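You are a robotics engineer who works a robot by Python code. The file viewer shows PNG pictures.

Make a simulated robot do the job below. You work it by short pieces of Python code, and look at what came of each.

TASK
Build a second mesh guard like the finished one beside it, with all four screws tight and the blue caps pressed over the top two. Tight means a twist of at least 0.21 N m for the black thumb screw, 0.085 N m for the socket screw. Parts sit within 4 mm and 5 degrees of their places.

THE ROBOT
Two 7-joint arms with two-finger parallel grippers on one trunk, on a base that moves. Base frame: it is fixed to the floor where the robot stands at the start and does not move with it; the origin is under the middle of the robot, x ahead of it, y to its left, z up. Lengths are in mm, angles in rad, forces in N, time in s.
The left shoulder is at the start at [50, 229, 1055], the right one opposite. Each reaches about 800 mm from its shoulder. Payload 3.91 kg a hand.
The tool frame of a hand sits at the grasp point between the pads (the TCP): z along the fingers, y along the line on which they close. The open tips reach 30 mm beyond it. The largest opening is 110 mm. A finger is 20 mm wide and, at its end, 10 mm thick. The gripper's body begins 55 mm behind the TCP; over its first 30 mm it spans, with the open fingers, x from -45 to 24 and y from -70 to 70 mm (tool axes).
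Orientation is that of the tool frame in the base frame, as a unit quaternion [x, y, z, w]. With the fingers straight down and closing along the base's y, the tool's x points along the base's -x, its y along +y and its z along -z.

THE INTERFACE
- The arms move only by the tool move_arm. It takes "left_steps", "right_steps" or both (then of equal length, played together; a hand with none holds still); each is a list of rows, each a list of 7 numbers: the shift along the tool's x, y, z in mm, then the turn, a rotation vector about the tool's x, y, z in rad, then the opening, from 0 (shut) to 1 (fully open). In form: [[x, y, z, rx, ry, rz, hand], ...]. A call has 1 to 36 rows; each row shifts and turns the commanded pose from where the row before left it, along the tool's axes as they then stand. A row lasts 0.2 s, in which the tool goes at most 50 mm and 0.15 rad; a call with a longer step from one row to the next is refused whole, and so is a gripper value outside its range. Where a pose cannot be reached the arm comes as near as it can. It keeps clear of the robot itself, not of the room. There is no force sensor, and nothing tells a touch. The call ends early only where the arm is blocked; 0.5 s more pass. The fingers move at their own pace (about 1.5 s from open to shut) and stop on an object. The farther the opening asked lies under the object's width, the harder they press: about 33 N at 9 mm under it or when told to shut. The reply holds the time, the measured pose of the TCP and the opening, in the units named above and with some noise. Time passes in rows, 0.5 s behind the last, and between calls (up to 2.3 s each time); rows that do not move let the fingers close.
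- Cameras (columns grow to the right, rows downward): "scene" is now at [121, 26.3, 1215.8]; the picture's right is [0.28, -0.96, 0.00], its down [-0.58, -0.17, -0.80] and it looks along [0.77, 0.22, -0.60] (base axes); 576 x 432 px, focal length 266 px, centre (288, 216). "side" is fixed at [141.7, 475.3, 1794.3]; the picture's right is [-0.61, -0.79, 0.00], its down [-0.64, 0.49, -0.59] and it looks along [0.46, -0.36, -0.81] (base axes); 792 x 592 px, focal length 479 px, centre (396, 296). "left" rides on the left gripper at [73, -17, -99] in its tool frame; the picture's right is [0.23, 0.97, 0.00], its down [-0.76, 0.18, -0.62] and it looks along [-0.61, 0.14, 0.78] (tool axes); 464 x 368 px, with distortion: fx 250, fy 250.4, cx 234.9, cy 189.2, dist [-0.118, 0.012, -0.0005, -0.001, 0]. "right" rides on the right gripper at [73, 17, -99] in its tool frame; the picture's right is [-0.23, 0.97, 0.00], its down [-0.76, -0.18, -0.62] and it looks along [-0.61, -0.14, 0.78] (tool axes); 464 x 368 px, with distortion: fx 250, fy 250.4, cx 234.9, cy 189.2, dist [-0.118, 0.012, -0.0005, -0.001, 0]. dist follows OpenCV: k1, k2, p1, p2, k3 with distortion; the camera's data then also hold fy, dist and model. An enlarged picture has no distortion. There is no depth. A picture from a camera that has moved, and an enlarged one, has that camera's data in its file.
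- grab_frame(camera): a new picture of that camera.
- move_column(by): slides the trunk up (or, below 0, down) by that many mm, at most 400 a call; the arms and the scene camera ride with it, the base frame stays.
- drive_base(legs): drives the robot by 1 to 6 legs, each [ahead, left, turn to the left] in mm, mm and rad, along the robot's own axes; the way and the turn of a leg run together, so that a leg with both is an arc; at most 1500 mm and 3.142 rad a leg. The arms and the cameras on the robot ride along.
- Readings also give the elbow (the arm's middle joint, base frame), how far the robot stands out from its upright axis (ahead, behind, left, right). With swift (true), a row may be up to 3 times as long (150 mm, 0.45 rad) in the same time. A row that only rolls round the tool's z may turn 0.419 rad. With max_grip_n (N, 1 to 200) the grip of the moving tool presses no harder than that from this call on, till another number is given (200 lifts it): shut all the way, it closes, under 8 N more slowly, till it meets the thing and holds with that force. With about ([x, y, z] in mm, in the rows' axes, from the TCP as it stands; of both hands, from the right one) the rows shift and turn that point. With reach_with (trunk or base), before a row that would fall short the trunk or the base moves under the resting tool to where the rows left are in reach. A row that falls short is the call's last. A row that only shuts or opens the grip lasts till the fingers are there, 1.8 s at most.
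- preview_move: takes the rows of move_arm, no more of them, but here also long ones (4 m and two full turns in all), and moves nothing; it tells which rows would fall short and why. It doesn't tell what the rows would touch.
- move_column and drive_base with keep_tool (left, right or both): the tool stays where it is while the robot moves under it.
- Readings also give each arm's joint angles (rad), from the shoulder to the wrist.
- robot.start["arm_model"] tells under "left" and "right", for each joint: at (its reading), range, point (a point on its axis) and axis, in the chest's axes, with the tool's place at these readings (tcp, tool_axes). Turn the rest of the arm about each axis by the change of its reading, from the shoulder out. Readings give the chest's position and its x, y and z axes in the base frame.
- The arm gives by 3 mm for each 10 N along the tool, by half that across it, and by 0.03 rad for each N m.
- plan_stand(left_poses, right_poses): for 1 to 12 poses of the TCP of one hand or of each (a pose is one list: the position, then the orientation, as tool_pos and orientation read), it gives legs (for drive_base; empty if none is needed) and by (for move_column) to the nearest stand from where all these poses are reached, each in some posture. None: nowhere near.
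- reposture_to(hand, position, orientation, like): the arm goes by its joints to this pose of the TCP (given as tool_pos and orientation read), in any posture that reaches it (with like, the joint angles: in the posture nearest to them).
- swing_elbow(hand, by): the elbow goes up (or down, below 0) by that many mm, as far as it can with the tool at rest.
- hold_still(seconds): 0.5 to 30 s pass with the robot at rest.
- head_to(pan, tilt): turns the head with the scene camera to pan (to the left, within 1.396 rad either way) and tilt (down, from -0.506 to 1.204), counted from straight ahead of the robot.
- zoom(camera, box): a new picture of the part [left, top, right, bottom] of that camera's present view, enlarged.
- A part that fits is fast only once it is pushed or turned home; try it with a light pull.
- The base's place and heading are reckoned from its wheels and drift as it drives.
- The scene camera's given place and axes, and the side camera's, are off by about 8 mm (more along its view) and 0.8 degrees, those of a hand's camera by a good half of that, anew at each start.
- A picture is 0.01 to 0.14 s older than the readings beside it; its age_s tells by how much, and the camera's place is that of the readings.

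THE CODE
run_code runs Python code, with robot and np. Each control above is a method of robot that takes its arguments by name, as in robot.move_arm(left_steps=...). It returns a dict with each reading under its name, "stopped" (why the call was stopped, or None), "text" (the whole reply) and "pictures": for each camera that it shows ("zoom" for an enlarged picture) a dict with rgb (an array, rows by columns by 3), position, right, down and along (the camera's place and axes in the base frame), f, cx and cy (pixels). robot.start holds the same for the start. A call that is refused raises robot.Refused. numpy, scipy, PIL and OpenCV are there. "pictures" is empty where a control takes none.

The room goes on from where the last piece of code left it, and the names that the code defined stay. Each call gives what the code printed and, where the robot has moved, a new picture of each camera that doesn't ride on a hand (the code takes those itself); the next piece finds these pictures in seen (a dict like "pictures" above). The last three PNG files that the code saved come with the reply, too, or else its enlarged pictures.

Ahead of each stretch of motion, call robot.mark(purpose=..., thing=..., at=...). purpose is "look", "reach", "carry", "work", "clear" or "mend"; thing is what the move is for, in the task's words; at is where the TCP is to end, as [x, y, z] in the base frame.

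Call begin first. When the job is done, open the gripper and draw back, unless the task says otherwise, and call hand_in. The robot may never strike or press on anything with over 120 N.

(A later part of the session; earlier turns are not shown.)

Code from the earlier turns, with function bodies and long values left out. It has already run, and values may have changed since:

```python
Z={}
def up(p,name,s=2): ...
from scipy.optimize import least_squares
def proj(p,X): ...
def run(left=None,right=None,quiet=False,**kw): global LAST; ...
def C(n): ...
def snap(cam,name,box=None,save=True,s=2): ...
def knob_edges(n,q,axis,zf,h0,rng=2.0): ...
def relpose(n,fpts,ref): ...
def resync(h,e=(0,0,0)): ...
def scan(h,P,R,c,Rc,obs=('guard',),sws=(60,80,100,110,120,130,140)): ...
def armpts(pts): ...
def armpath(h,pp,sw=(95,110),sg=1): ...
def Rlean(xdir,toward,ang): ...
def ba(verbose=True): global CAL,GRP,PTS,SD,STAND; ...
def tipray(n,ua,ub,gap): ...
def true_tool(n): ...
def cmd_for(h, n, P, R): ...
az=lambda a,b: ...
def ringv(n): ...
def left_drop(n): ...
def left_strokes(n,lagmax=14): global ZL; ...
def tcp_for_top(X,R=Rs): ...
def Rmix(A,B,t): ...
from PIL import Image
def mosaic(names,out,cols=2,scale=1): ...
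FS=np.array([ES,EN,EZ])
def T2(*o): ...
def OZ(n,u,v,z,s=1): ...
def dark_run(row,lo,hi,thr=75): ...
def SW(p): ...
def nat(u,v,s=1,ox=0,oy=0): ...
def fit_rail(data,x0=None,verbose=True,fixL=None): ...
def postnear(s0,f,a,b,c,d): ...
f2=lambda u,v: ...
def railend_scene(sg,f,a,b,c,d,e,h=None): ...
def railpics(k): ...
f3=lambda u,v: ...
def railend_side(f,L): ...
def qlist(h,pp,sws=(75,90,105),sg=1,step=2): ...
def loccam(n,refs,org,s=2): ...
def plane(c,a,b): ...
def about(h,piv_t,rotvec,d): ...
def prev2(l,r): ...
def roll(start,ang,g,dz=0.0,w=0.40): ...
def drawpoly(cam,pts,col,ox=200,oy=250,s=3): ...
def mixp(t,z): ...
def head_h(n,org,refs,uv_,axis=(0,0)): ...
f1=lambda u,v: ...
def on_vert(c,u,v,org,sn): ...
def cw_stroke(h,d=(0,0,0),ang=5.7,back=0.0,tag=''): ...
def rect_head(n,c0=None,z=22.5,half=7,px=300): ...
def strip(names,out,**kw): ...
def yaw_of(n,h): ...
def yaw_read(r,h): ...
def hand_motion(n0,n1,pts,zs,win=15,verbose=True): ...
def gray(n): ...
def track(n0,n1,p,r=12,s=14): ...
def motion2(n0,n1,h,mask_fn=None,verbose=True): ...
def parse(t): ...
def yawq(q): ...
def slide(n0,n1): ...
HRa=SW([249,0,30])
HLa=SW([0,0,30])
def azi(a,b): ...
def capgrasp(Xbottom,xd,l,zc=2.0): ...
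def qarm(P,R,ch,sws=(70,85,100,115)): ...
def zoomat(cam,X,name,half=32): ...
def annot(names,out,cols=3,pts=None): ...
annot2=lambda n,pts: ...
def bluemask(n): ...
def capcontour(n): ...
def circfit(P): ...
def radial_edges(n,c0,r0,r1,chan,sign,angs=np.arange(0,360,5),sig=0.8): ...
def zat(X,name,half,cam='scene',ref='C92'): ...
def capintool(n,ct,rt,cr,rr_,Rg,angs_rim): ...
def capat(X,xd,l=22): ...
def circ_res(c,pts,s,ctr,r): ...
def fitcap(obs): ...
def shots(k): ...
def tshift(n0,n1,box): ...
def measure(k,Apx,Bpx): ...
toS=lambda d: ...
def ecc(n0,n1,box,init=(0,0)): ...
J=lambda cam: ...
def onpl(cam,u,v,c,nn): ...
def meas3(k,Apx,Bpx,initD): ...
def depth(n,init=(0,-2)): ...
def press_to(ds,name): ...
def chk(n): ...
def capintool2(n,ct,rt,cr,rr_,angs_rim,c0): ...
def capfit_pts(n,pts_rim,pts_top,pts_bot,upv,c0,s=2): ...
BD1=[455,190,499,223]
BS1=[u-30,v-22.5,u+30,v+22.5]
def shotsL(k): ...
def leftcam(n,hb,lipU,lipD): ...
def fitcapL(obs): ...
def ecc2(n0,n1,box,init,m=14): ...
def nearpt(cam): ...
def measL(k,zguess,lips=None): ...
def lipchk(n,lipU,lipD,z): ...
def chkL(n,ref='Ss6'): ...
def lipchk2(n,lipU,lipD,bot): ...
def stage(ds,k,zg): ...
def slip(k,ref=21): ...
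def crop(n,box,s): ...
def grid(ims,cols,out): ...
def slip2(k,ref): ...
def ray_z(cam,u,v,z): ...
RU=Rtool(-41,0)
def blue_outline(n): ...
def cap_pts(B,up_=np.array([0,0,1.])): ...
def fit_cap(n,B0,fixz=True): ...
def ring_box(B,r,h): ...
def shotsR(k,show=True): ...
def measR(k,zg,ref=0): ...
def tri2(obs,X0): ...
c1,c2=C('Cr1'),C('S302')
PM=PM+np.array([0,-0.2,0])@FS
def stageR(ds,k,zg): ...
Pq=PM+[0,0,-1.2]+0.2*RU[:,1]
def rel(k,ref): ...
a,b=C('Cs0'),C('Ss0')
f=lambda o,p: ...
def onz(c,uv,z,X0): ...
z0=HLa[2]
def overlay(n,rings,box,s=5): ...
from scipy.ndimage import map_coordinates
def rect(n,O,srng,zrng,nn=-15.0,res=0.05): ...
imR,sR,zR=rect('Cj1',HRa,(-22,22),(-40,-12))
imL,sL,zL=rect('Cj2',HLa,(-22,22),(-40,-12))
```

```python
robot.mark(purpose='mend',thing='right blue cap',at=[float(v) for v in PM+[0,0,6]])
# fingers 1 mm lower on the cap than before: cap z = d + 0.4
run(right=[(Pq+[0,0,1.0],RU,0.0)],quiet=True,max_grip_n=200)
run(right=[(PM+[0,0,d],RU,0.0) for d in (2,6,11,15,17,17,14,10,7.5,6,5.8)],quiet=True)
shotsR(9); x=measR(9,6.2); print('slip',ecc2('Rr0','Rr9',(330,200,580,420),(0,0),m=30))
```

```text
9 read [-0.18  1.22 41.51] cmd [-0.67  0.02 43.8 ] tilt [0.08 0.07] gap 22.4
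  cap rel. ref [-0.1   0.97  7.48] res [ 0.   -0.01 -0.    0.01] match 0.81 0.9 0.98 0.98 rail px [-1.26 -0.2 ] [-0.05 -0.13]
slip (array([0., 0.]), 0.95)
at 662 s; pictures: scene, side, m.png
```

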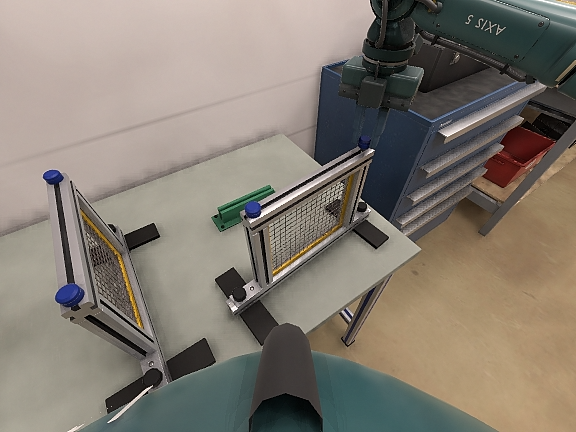

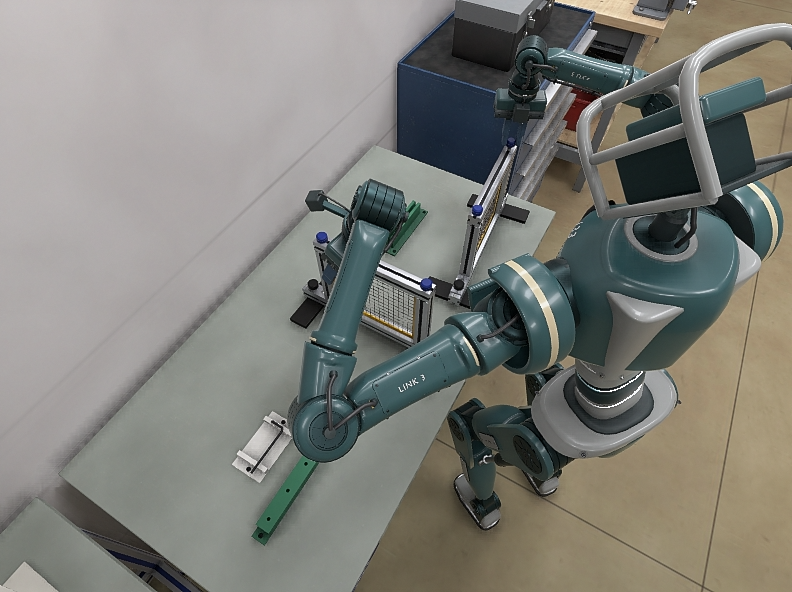

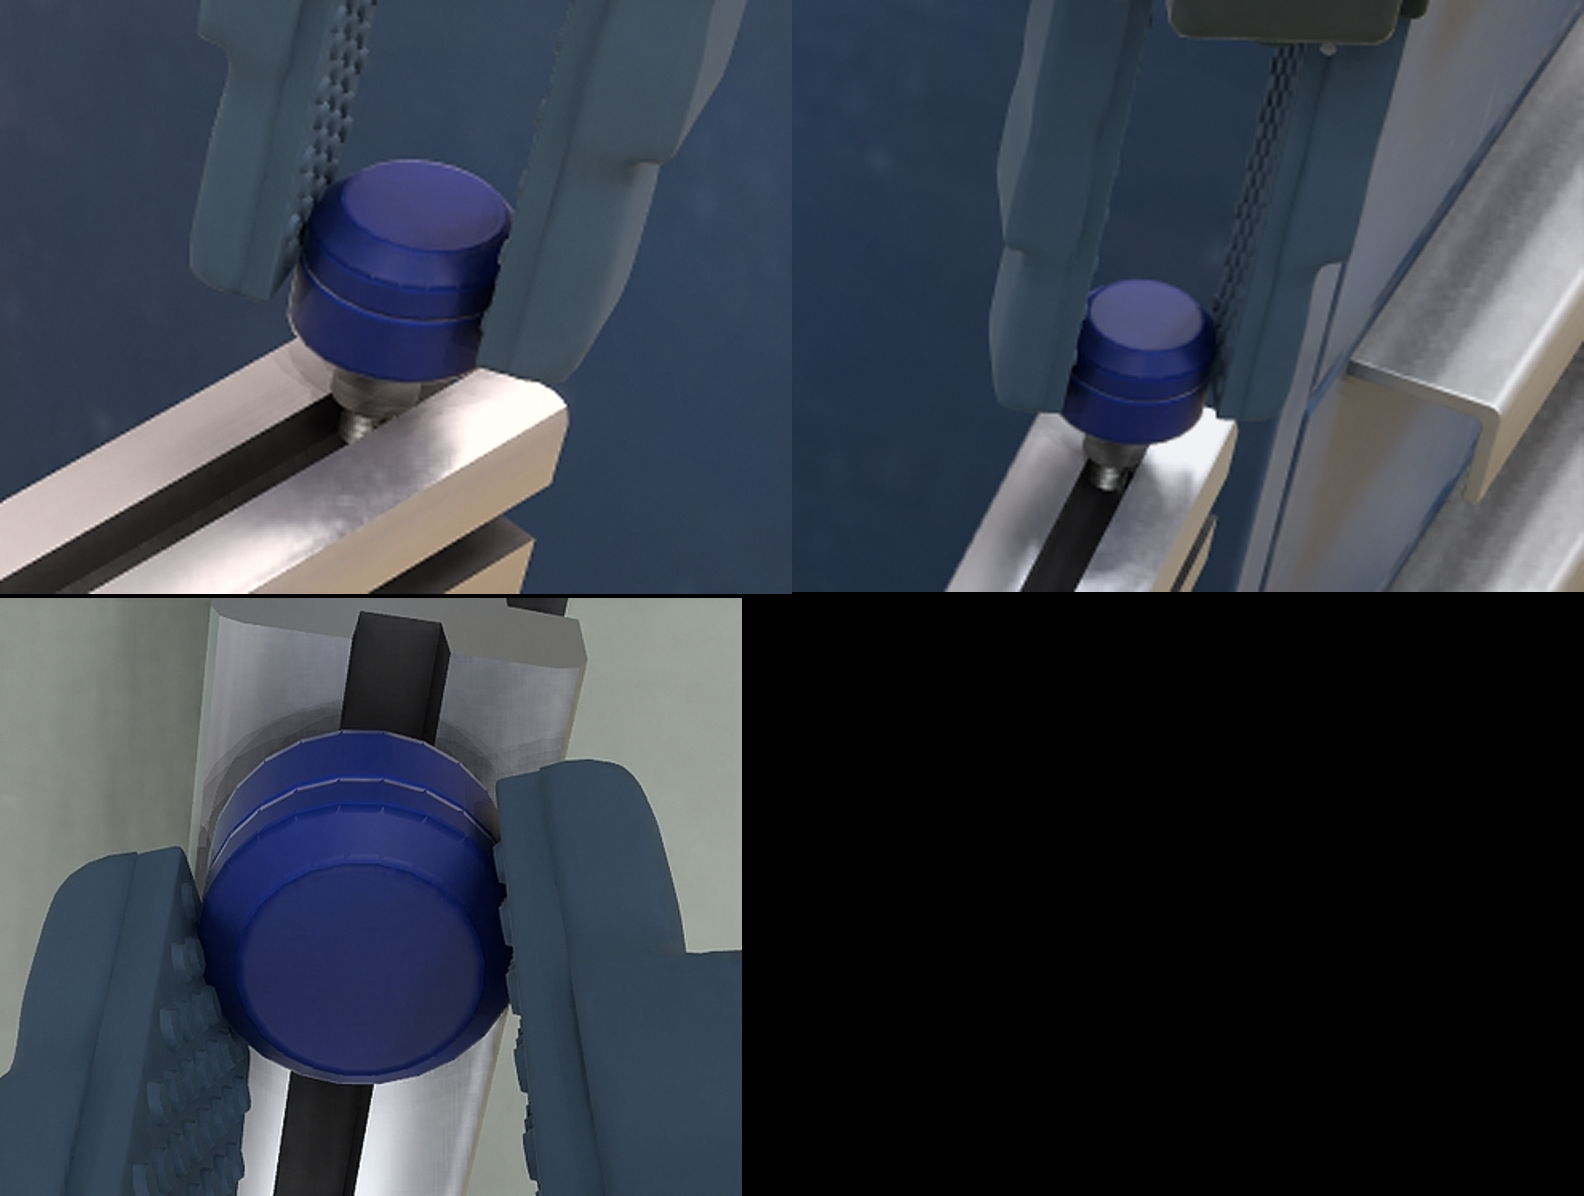

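```python
PM0=PM.copy(); PM=PM0+np.array([-0.6,0.3,0])@FS
run(right=[(PM+[0,0,d],RU,0.0) for d in (5.2,4.4,3.2,2.0,1.0,0.6)],quiet=True)
shotsR(10); x=measR(10,1.8)
```

```text
10 read [-1.34 -1.12 35.77] cmd [-1.27  0.32 38.6 ] tilt [0.13 0.03] gap 22.4
  cap rel. ref [-0.62  0.95  1.86] res [-0.02  0.03  0.01 -0.04] match 0.82 0.89 0.98 0.99 rail px [-1.44 -0.29] [-0.05 -0.13]
at 664 s; pictures: scene, side, m.png
```

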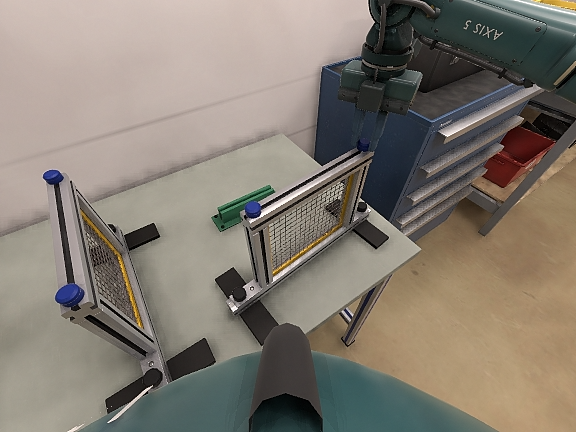

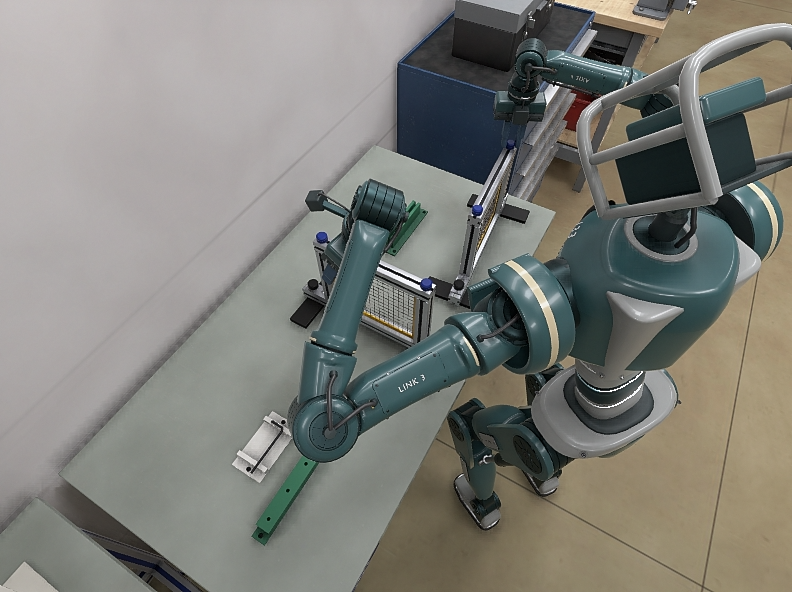

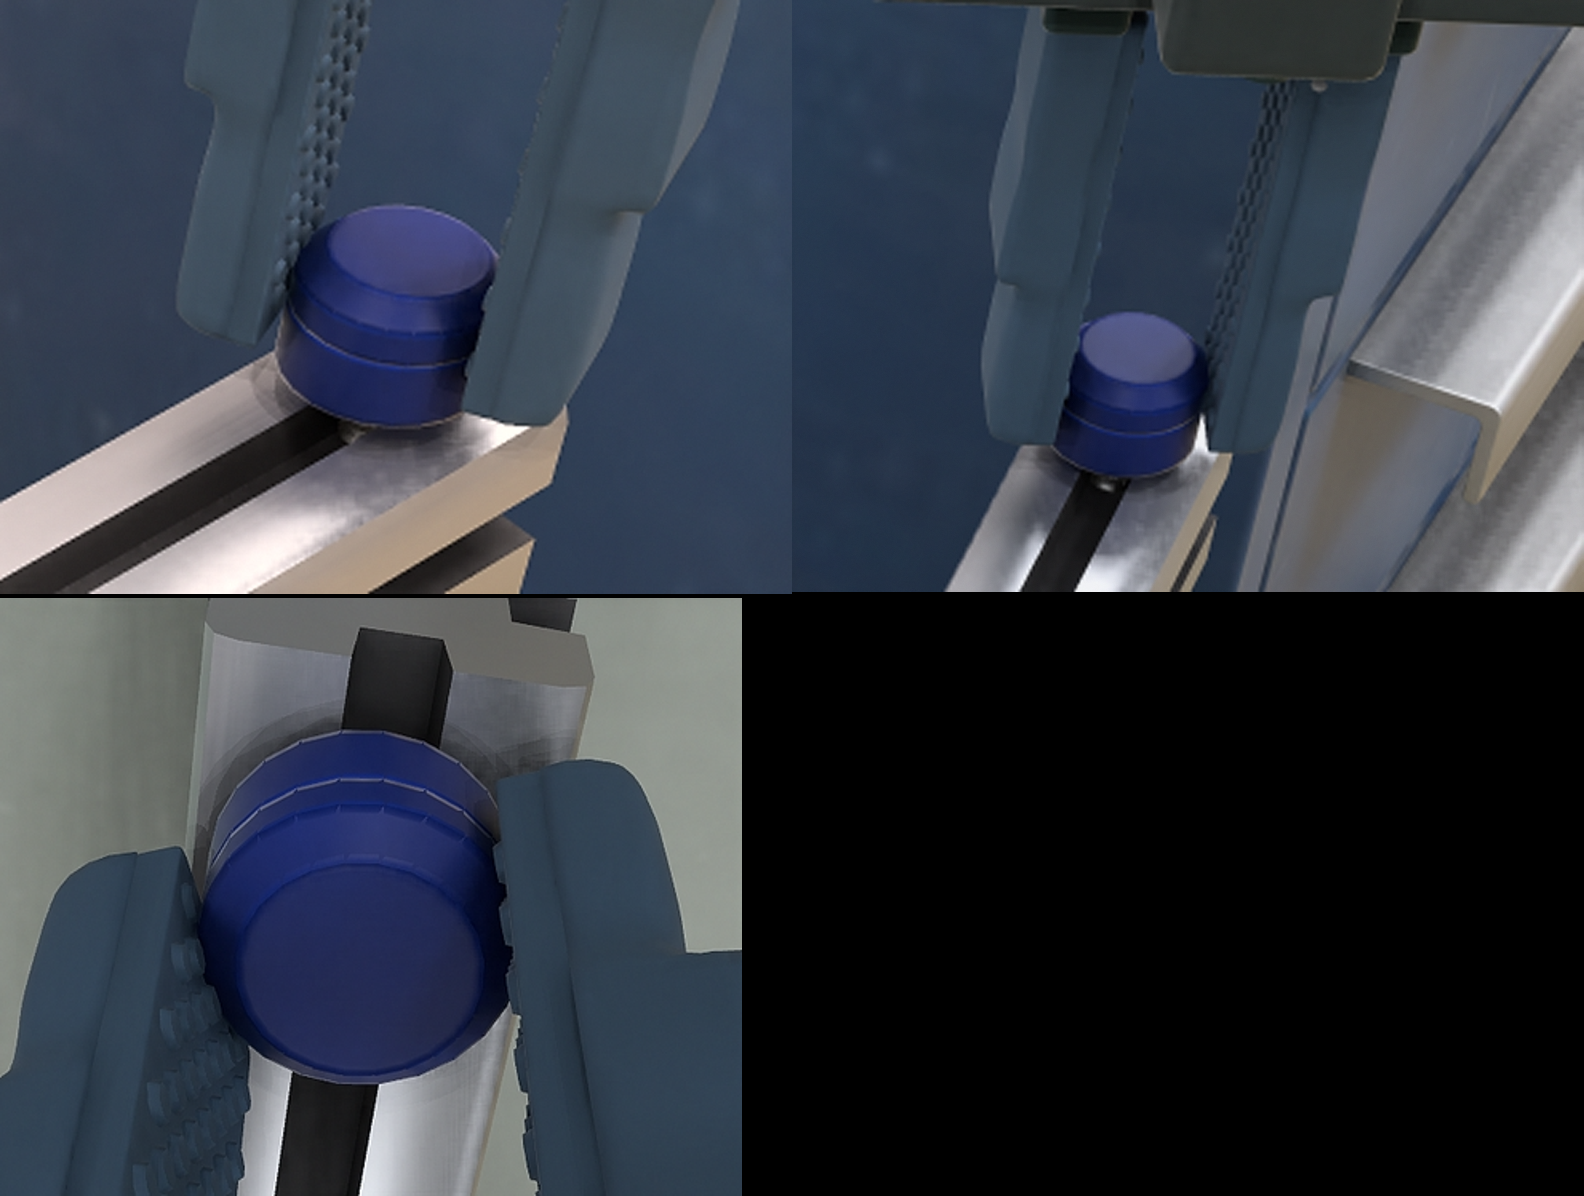

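```python
robot.mark(purpose='work',thing='right blue cap',at=[float(v) for v in PM-[0,0,2.4]])
bias=np.array([-0.07,0.09,0])@FS
def stageB(ds,k,zg,g=0.0,**kw):
    run(right=[(PM+bias*max(0,-d-1.3)+[0,0,d],RU,g) for d in ds],quiet=True,**kw); shotsR(k); x=measR(k,zg); measR(k,zg-1.86,ref=10)
    return x
stageB([-1,-3.2,-5.3],11,-0.5)
```

```text
11 read [-0.58 -0.05 34.76] cmd [-1.55  0.68 32.7 ] tilt [-0.24 -0.15] gap 22.4
  cap rel. ref [-0.92  0.34  0.97] res [ 0.01 -0.03 -0.01  0.03] match 0.83 0.9 0.98 0.99 rail px [-5.03  0.07] [-0.12 -0.29]
  cap rel. ref [ 0.27 -0.53 -1.21] res [-0.    0.01  0.   -0.01] match 0.93 0.95 0.97 0.99 rail px [-4.77  0.99] [-0.06 -0.15]
at 665 s; pictures: scene, side, m.png
```

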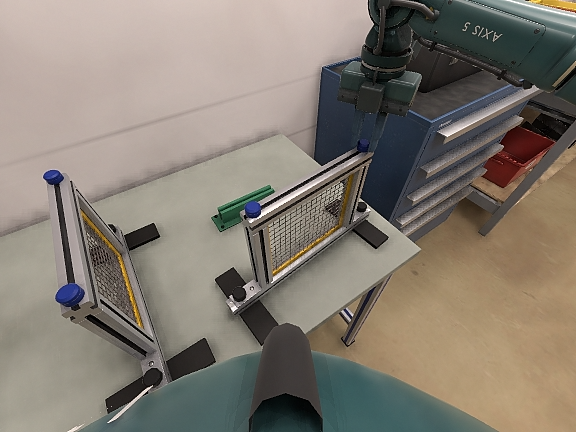

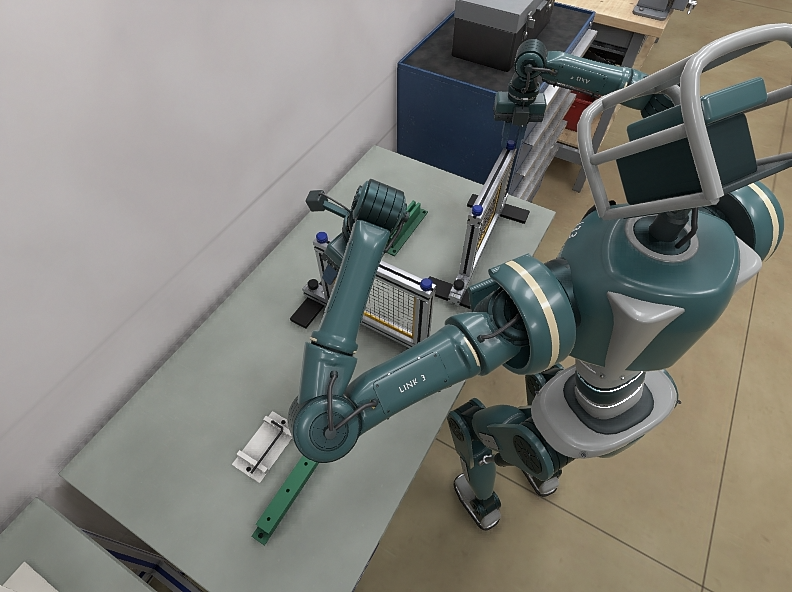

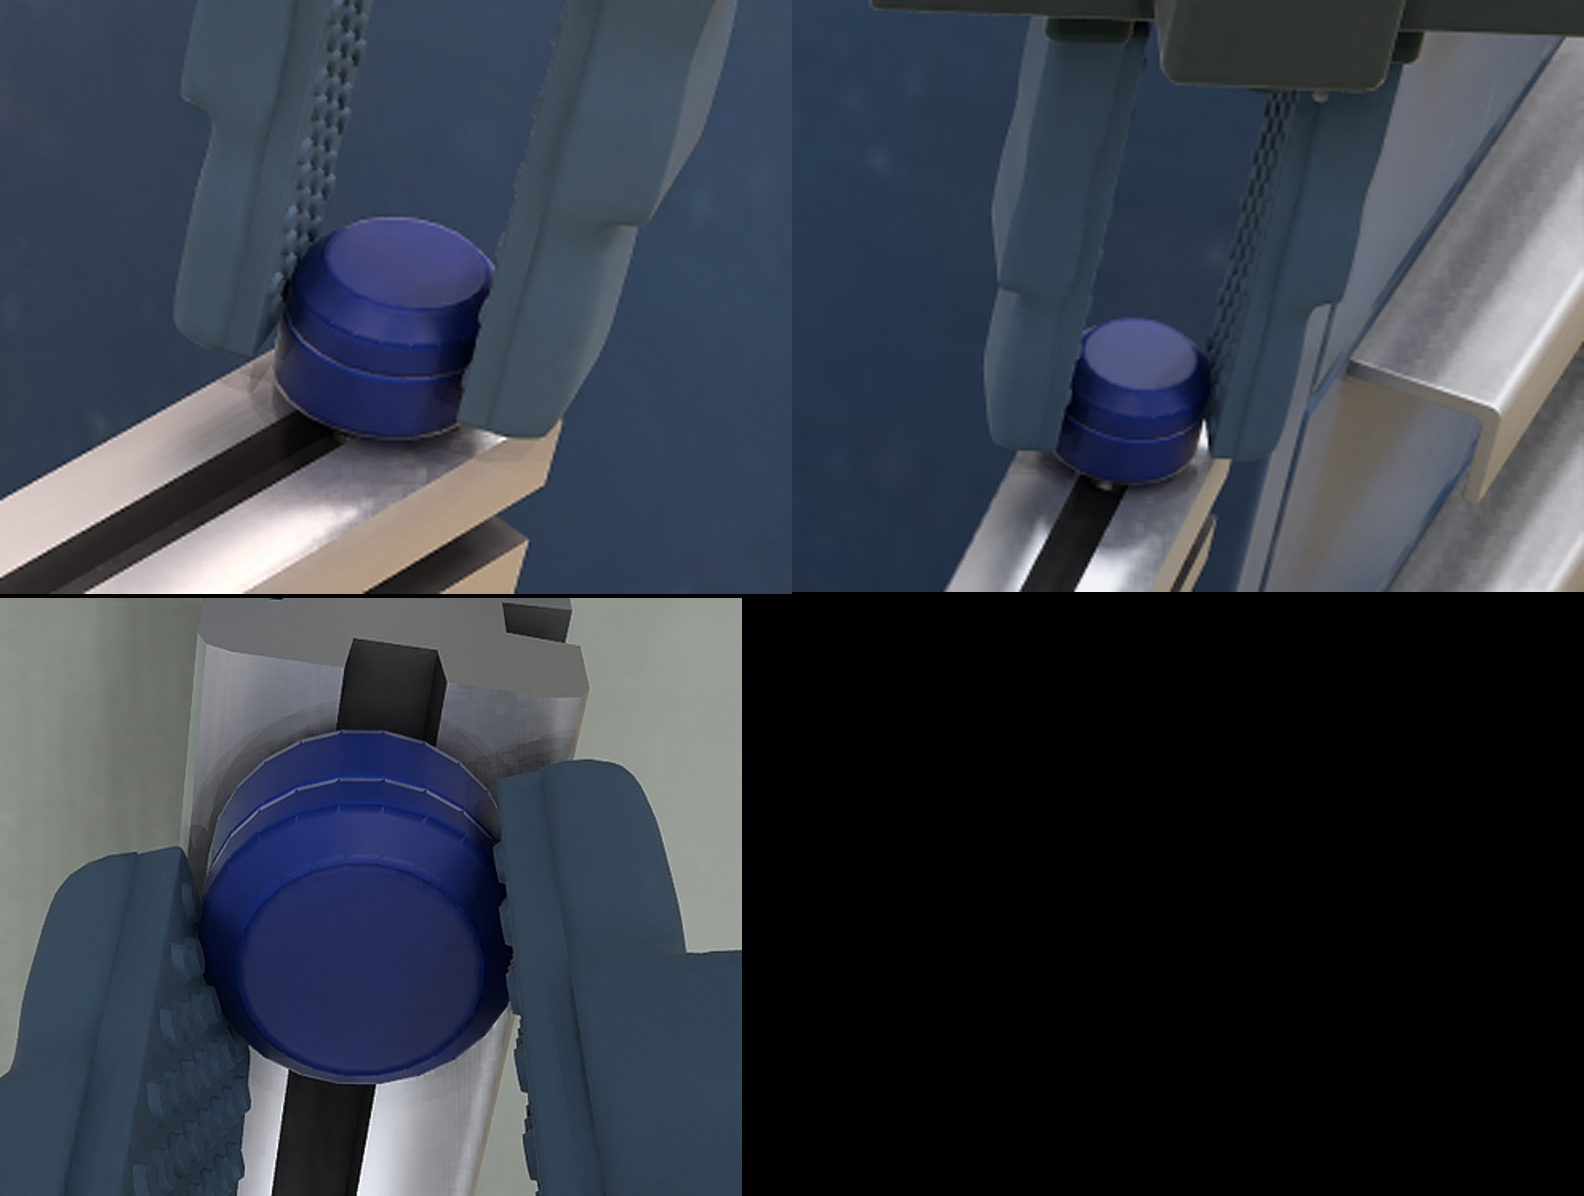

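```python
for k in (3,4,5,6,7,8,10,11):
    print(k,'body',ecc2('Sr0','Sr%d'%k,(385,45,590,100),(0,0),m=20)[0].round(1),'tipL',ecc2('Sr0','Sr%d'%k,(185,380,255,452),(0,0),m=20)[0].round(1),'cap',ecc2('Sr0','Sr%d'%k,(300,315,400,470),(0,0),m=20)[0].round(1))
snap('scene','Cz',[352,138,380,159],save=False); snap('side','Sz',[498,138,524,157.5],save=False)
grid([crop('Cz',(0,0,576,432),2),Image.fromarray(Z['Sz']['rgb']).resize((1152,861),Image.BICUBIC)],1,'m.png')
snap('right','Rz',None,save=False); up(Z['Rz'],'a.png',2)
```

```text
3 body [-1.2 -7.9] tipL [-0.7 -5.9] cap [-0.9 -6.5]
4 body [-1.6 10.8] tipL [-0.9  6.7] cap [-1.   6.7]
5 body [-1.7 12.7] tipL [-1.4  7.4] cap [-1.5  6.9]
6 body [-1.7  4.3] tipL [-12.8   3.4] cap [-3.1  0.3]
7 body [-1.1 10. ] tipL [-6.  10.1] cap [-4.8  1.2]
8 body [-0.4  6.8] tipL [-5.4  7.7] cap [-3.9 -1.3]
10 body [-2.9 -2.1] tipL [-4.6 -0.8] cap [-5.  -9.3]
11 body [-0.9  8.2] tipL [-2.5  5. ] cap [-2.9 -2.9]
at 665 s; pictures: m.png, a.png
```

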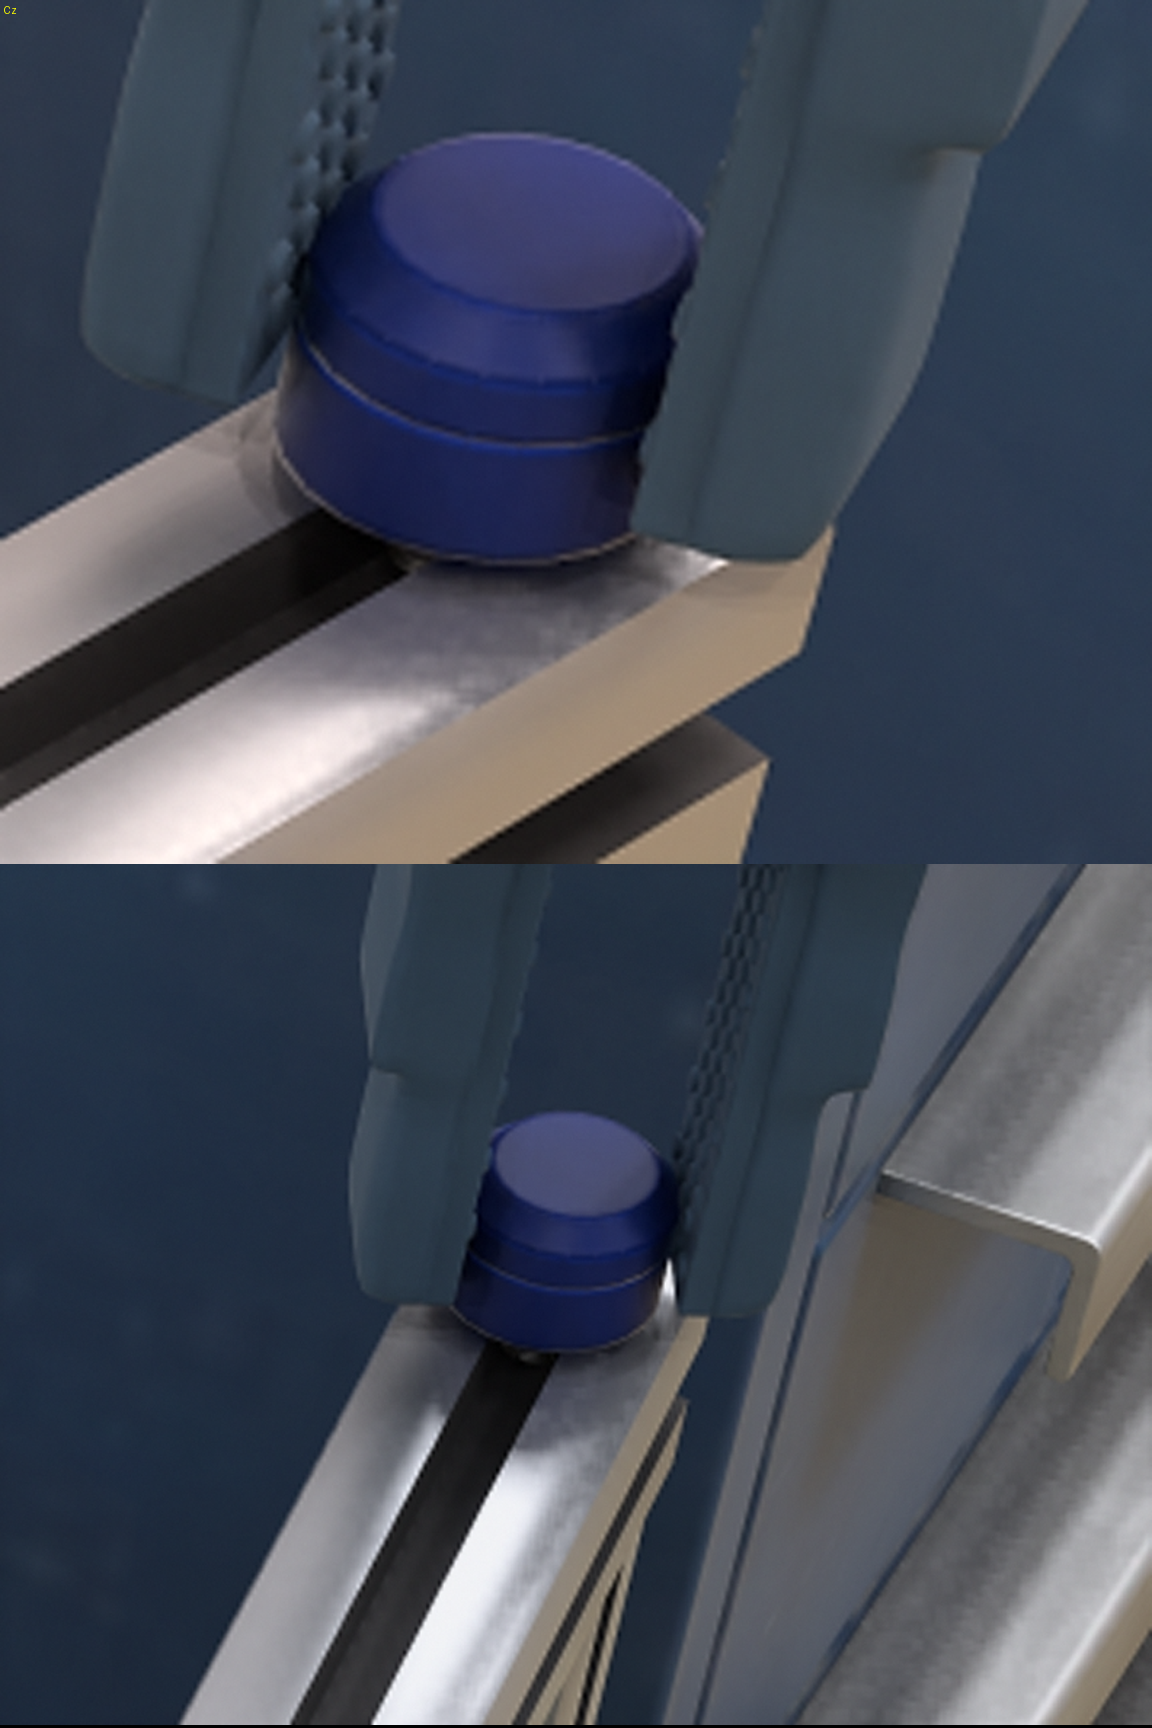

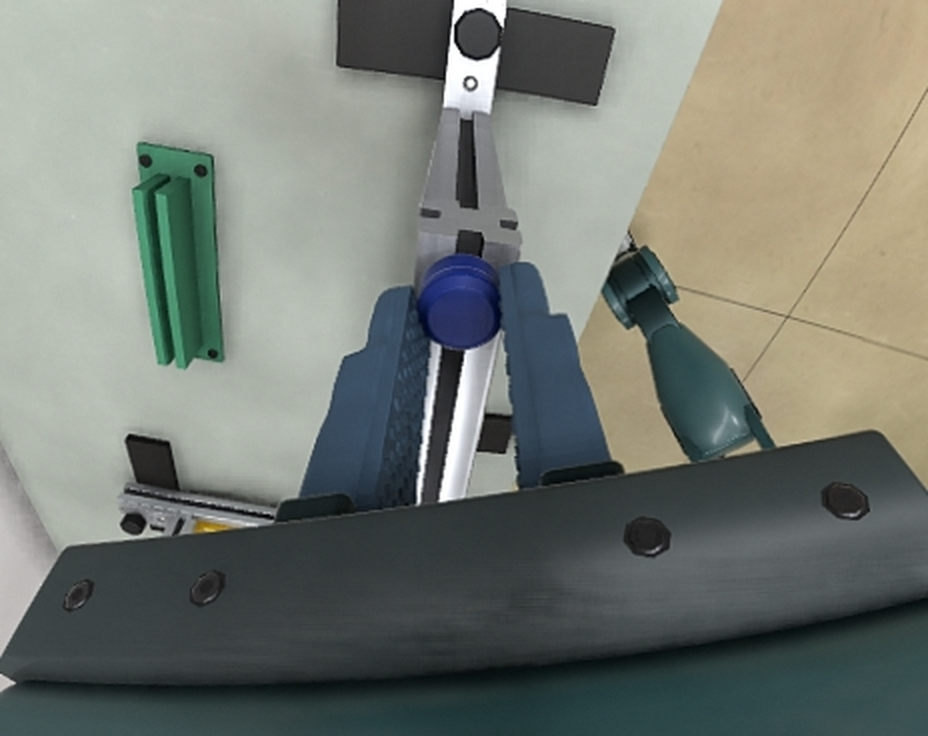

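```python
bias=np.array([0.02,0.16,0])@FS
x=stageB([-7,-8.9],12,0.2)
for k in (12,):
    print(k,'body',ecc2('Sr0','Sr%d'%k,(385,45,590,100),(0,0),m=20)[0].round(1),'tipL',ecc2('Sr0','Sr%d'%k,(185,380,255,452),(0,0),m=20)[0].round(1),'cap',ecc2('Sr0','Sr%d'%k,(300,315,400,470),(0,0),m=20)[0].round(1))
```

```text
12 read [-0.55 -0.08 34.7 ] cmd [-1.12  1.54 29.1 ] tilt [-0.21 -0.15] gap 22.4
  cap rel. ref [-0.44  0.47  0.62] res [-0.01  0.02  0.   -0.02] match 0.82 0.9 0.98 0.98 rail px [-6.34 -0.26] [ 0.15 -0.5 ]
  cap rel. ref [ 0.08 -0.55 -1.16] res [ 0.02 -0.04 -0.01  0.04] match 0.94 0.95 0.98 0.98 rail px [-4.95  0.03] [-0.14 -0.35]
12 body [-1.  8.] tipL [-2.7  5.1] cap [-2.9 -2.9]
at 665 s; pictures: scene, side, m.png
```

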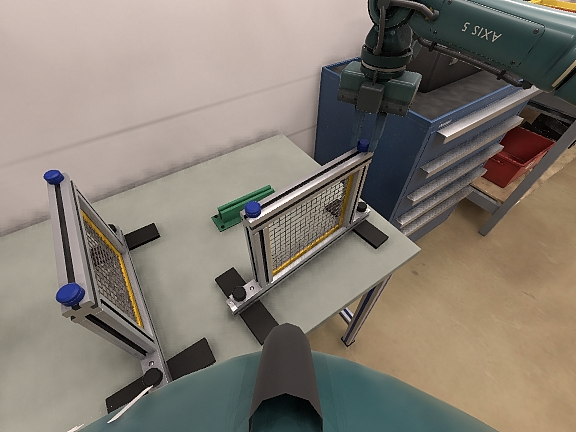

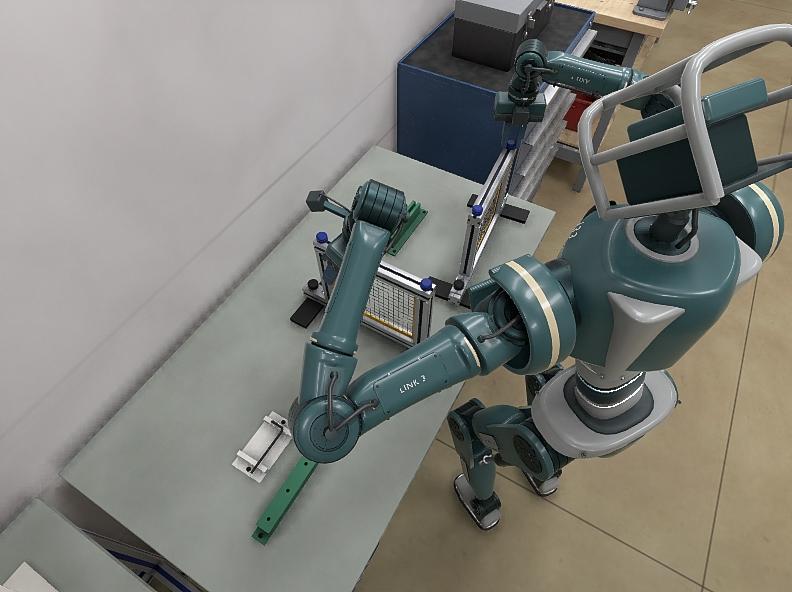

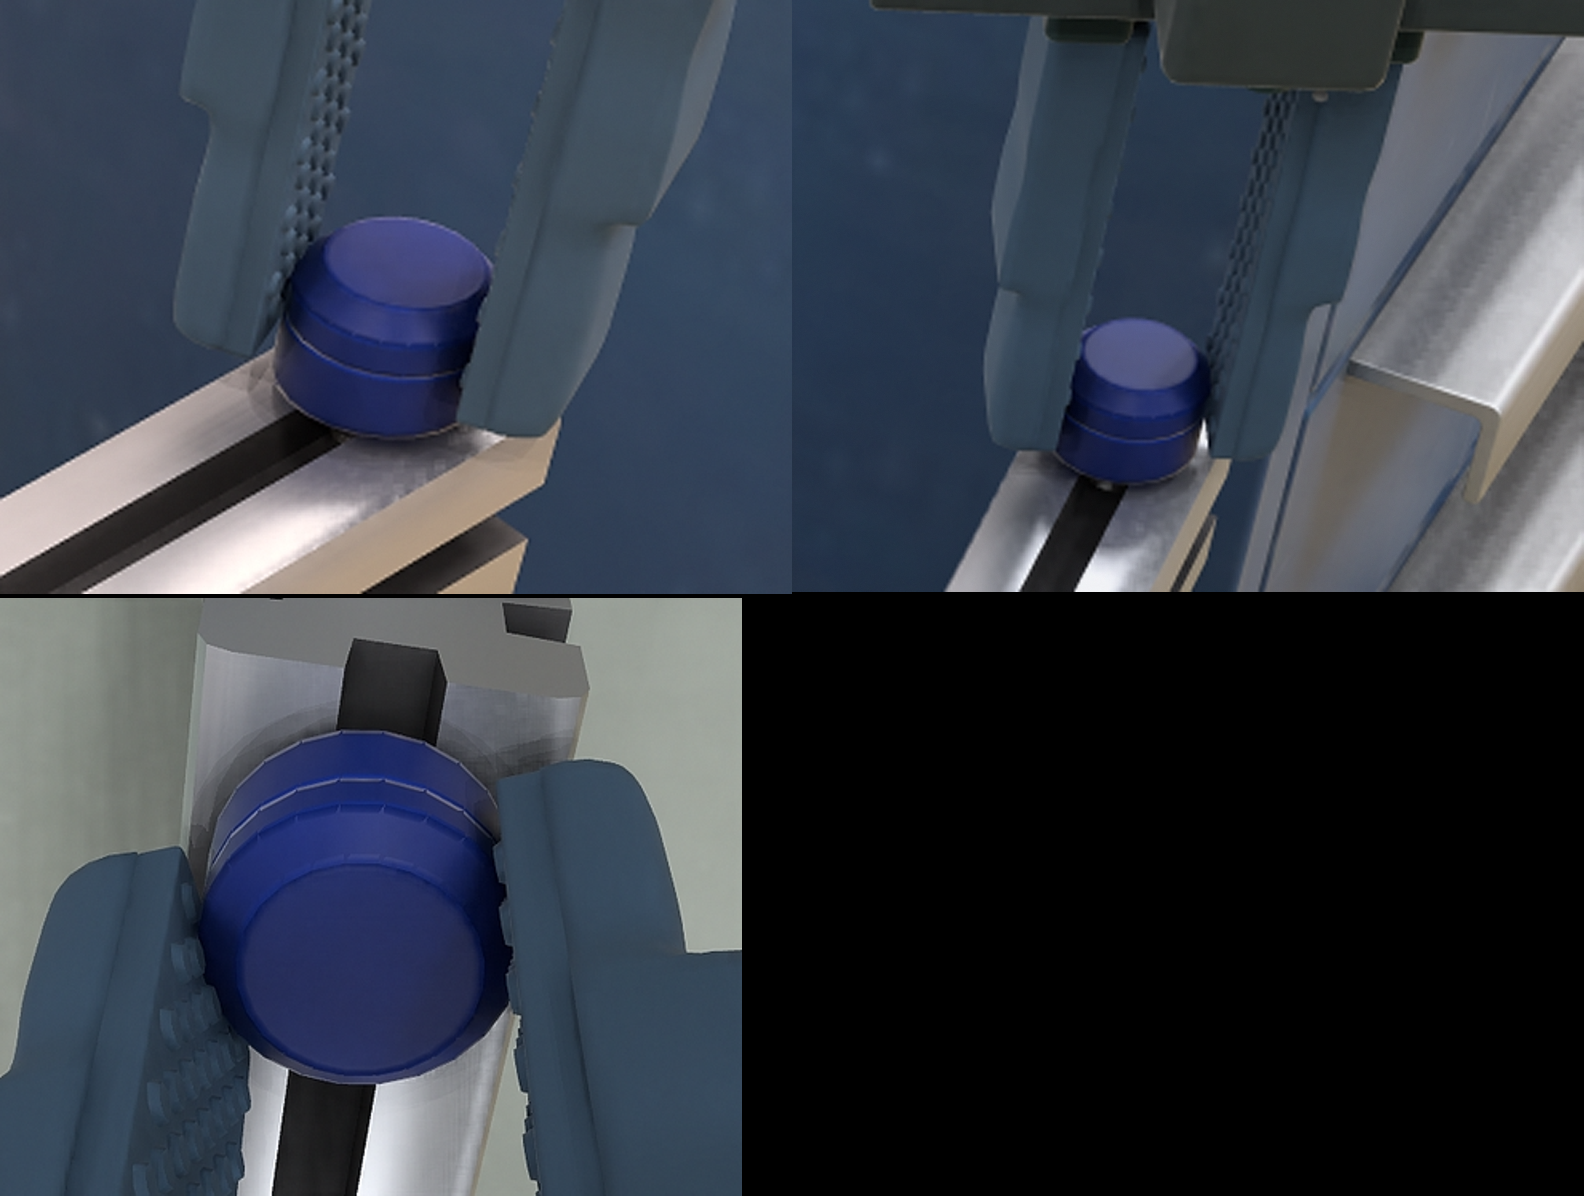

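```python
snap('scene','Fc1',[48,279,96,327],save=False); snap('side','Fs1',[412,272,444,300],save=False)
snap('scene','Fc2',[38,164,74,194],save=False); snap('side','Fs2',[308,226,338,252],save=False)
for n in ('Fc1','Fs1','Fc2','Fs2'): print(n,Z[n]['rgb'].shape,Z[n]['f'])
grid([crop('Fc1',(0,0,Z['Fc1']['rgb'].shape[1],Z['Fc1']['rgb'].shape[0]),2),Image.fromarray(Z['Fs1']['rgb'])],2,'m.png')
grid([crop('Fc2',(0,0,Z['Fc2']['rgb'].shape[1],Z['Fc2']['rgb'].shape[0]),2),Image.fromarray(Z['Fs2']['rgb'])],2,'m2.png')
```

```text
Fc1 (432, 576, 3) 2393.2
Fs1 (592, 792, 3) 7664.6
Fc2 (432, 576, 3) 3829.2
Fs2 (592, 792, 3) 7664.6
at 665 s; pictures: none, as the robot has not moved
```

```python
up(Z['Fc1'],'f1.png',2); up(Z['Fs1'],'f2.png',2); grid([Image.fromarray(Z['Fc2']['rgb']).resize((1152,864),Image.BICUBIC),Image.fromarray(Z['Fs2']['rgb'])],2,'f3.png')
```

```text
at 665 s; pictures: f1.png, f2.png
```

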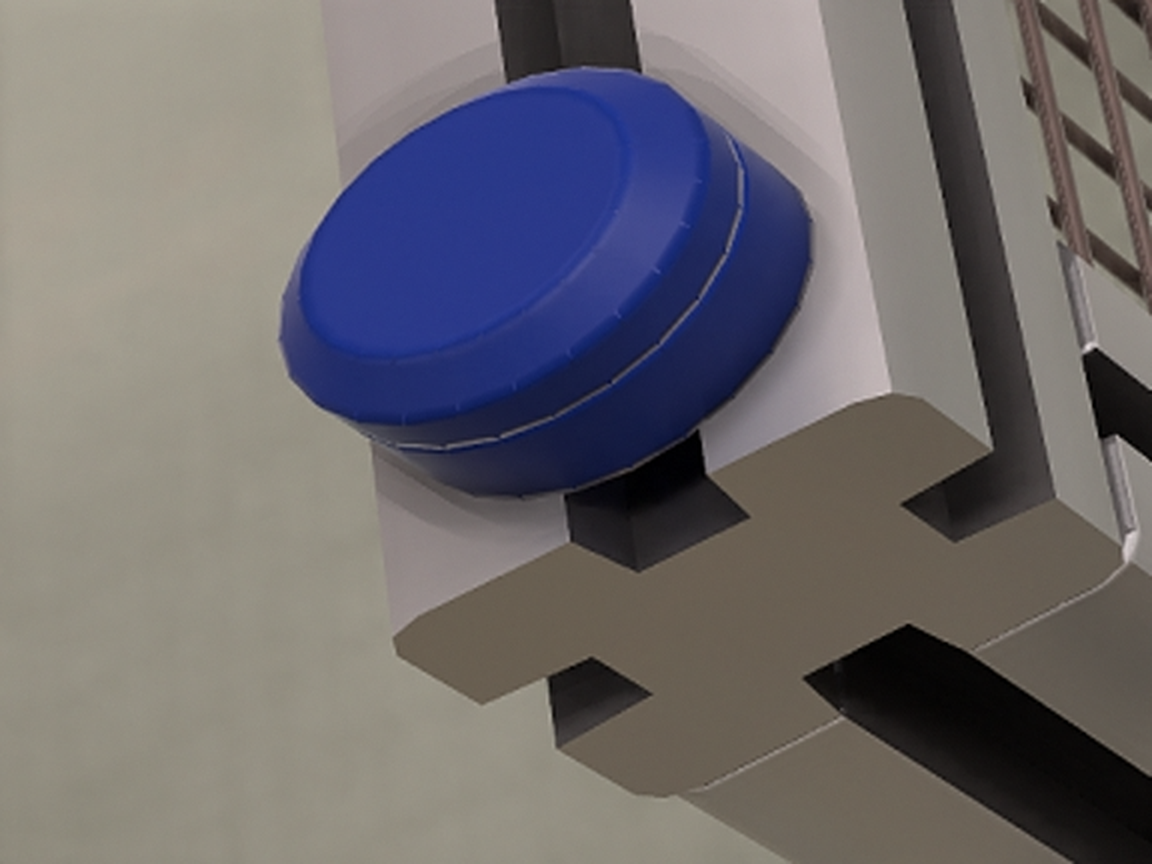

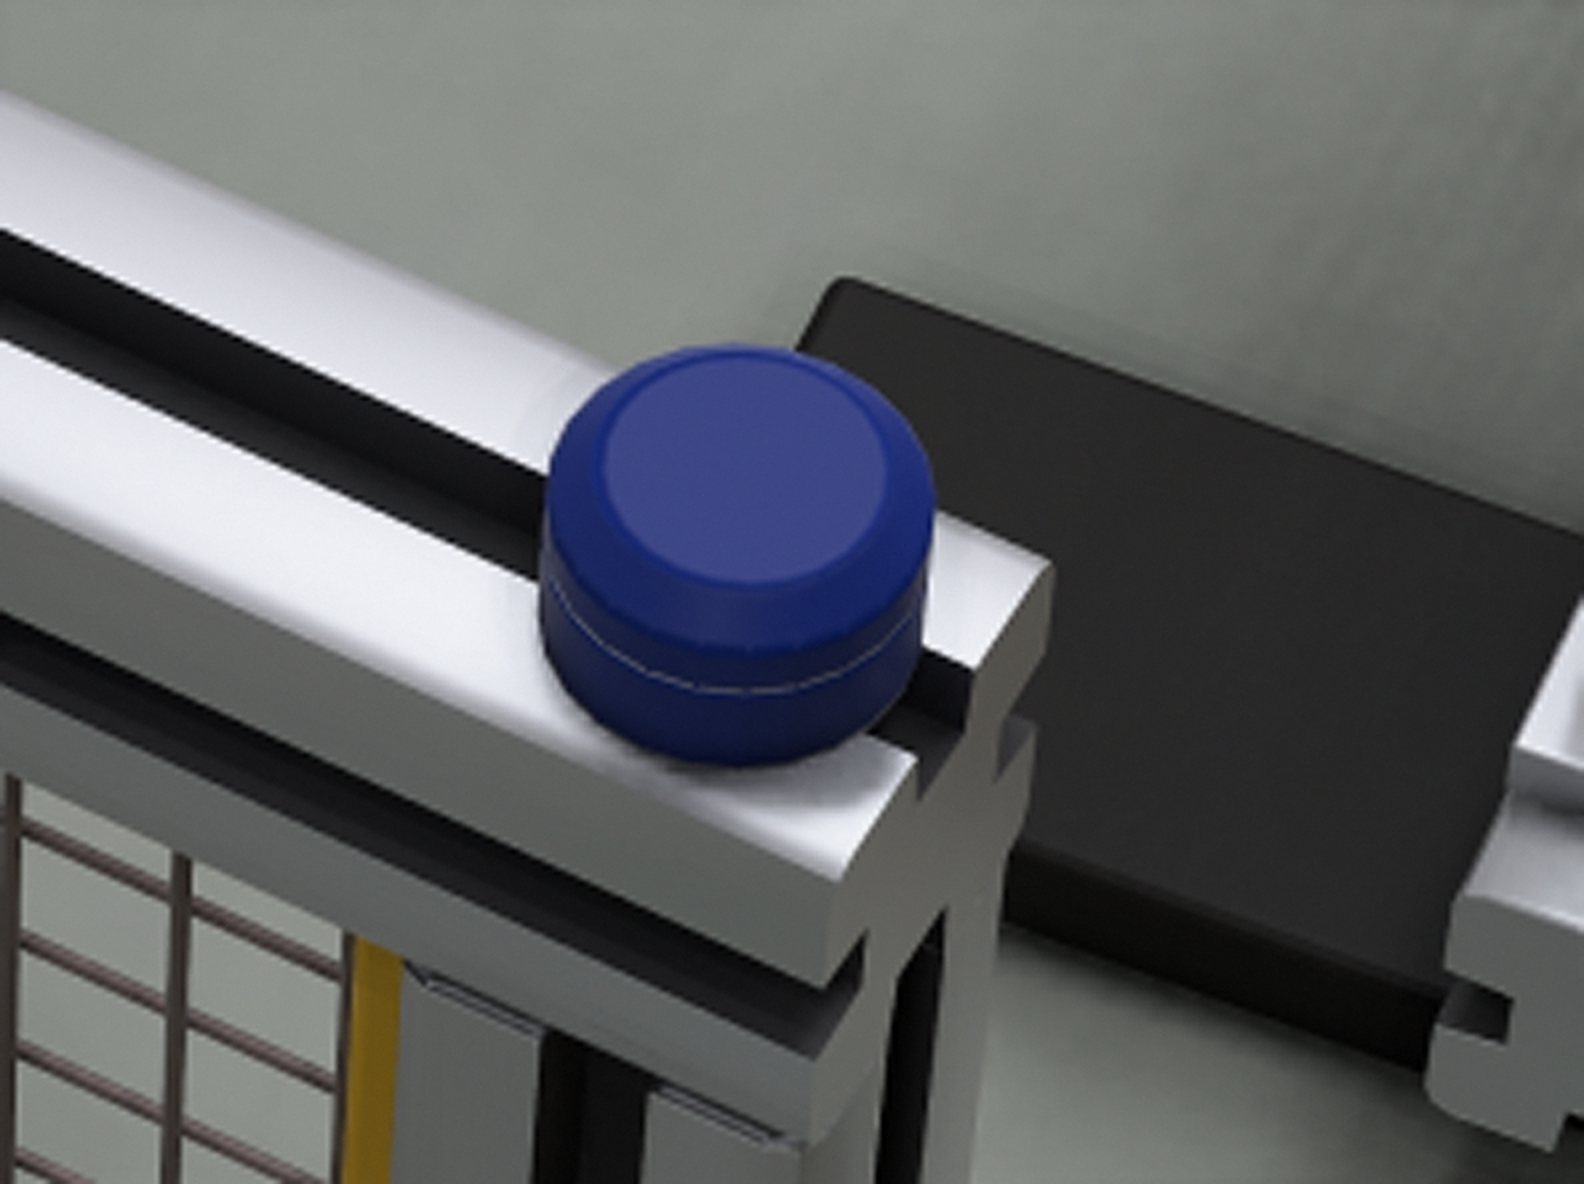

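```python
fa,fb=C('Fc1'),C('Fs1'); X0=np.array([549,77,1045.])
h2=lambda p:(p[0]/2,p[1]/2)
A1,e1=tri2([(fa,h2((570,541))),(fb,h2((917,757)))],X0); A2,e2=tri2([(fa,h2((707,475))),(fb,h2((974,670)))],X0); T,e3=tri2([(fa,h2((465,223.5))),(fb,h2((745,470)))],X0)
nn=(A1-A2); print('slot',nn.round(2),np.linalg.norm(nn)); nn[2]=0; nn/=np.linalg.norm(nn); ss=np.cross(nn,[0,0,1]); d=T-(A1+A2)/2
print('finished cap top: along',d@ss,'across',d@nn,'up',d[2],e1.round(1),e2.round(1),e3.round(1))
```

```text
slot [-2.97  7.11  0.11] 7.711048808062722
finished cap top: along 14.806387985554617 across -0.021414823442506337 up 14.955419581245906 [-0.5 -3.2  1.6  2.7] [-0.5 -3.3  1.7  2.8] [-0.4 -3.9  1.8  3.4]
at 665 s; pictures: none, as the robot has not moved
```

```python
def px(k): print('  px',k,'body',ecc2('Sr0','Sr%d'%k,(385,45,590,100),(0,0),m=24)[0].round(1),'tipL',ecc2('Sr0','Sr%d'%k,(185,380,255,452),(0,0),m=24)[0].round(1),'cap',ecc2('Sr0','Sr%d'%k,(300,315,400,470),(0,0),m=20)[0].round(1))
bias=np.array([0.02,0.11,0])@FS
x=stageB([-10.5,-12.2],13,0.2); px(13)
```

```text
13 read [-1.2  -1.41 31.89] cmd [-1.05  1.52 25.8 ] tilt [-0.35  0.19] gap 22.4
  cap rel. ref [-0.69  0.47 -0.98] res [ 0. -0. -0.  0.] match 0.8 0.88 0.98 0.98 rail px [-5.89 -0.82] [ 0.07 -0.74]
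  cap rel. ref [ 0.38 -0.45 -3.1 ] res [-0.01  0.02  0.01 -0.03] match 0.9 0.94 0.98 0.97 rail px [-5.71  0.09] [ 0.13 -0.58]
  px 13 body [-7. 24.] tipL [-6.  18.4] cap [-5.6  6.2]
at 666 s; pictures: scene, side, m.png
```

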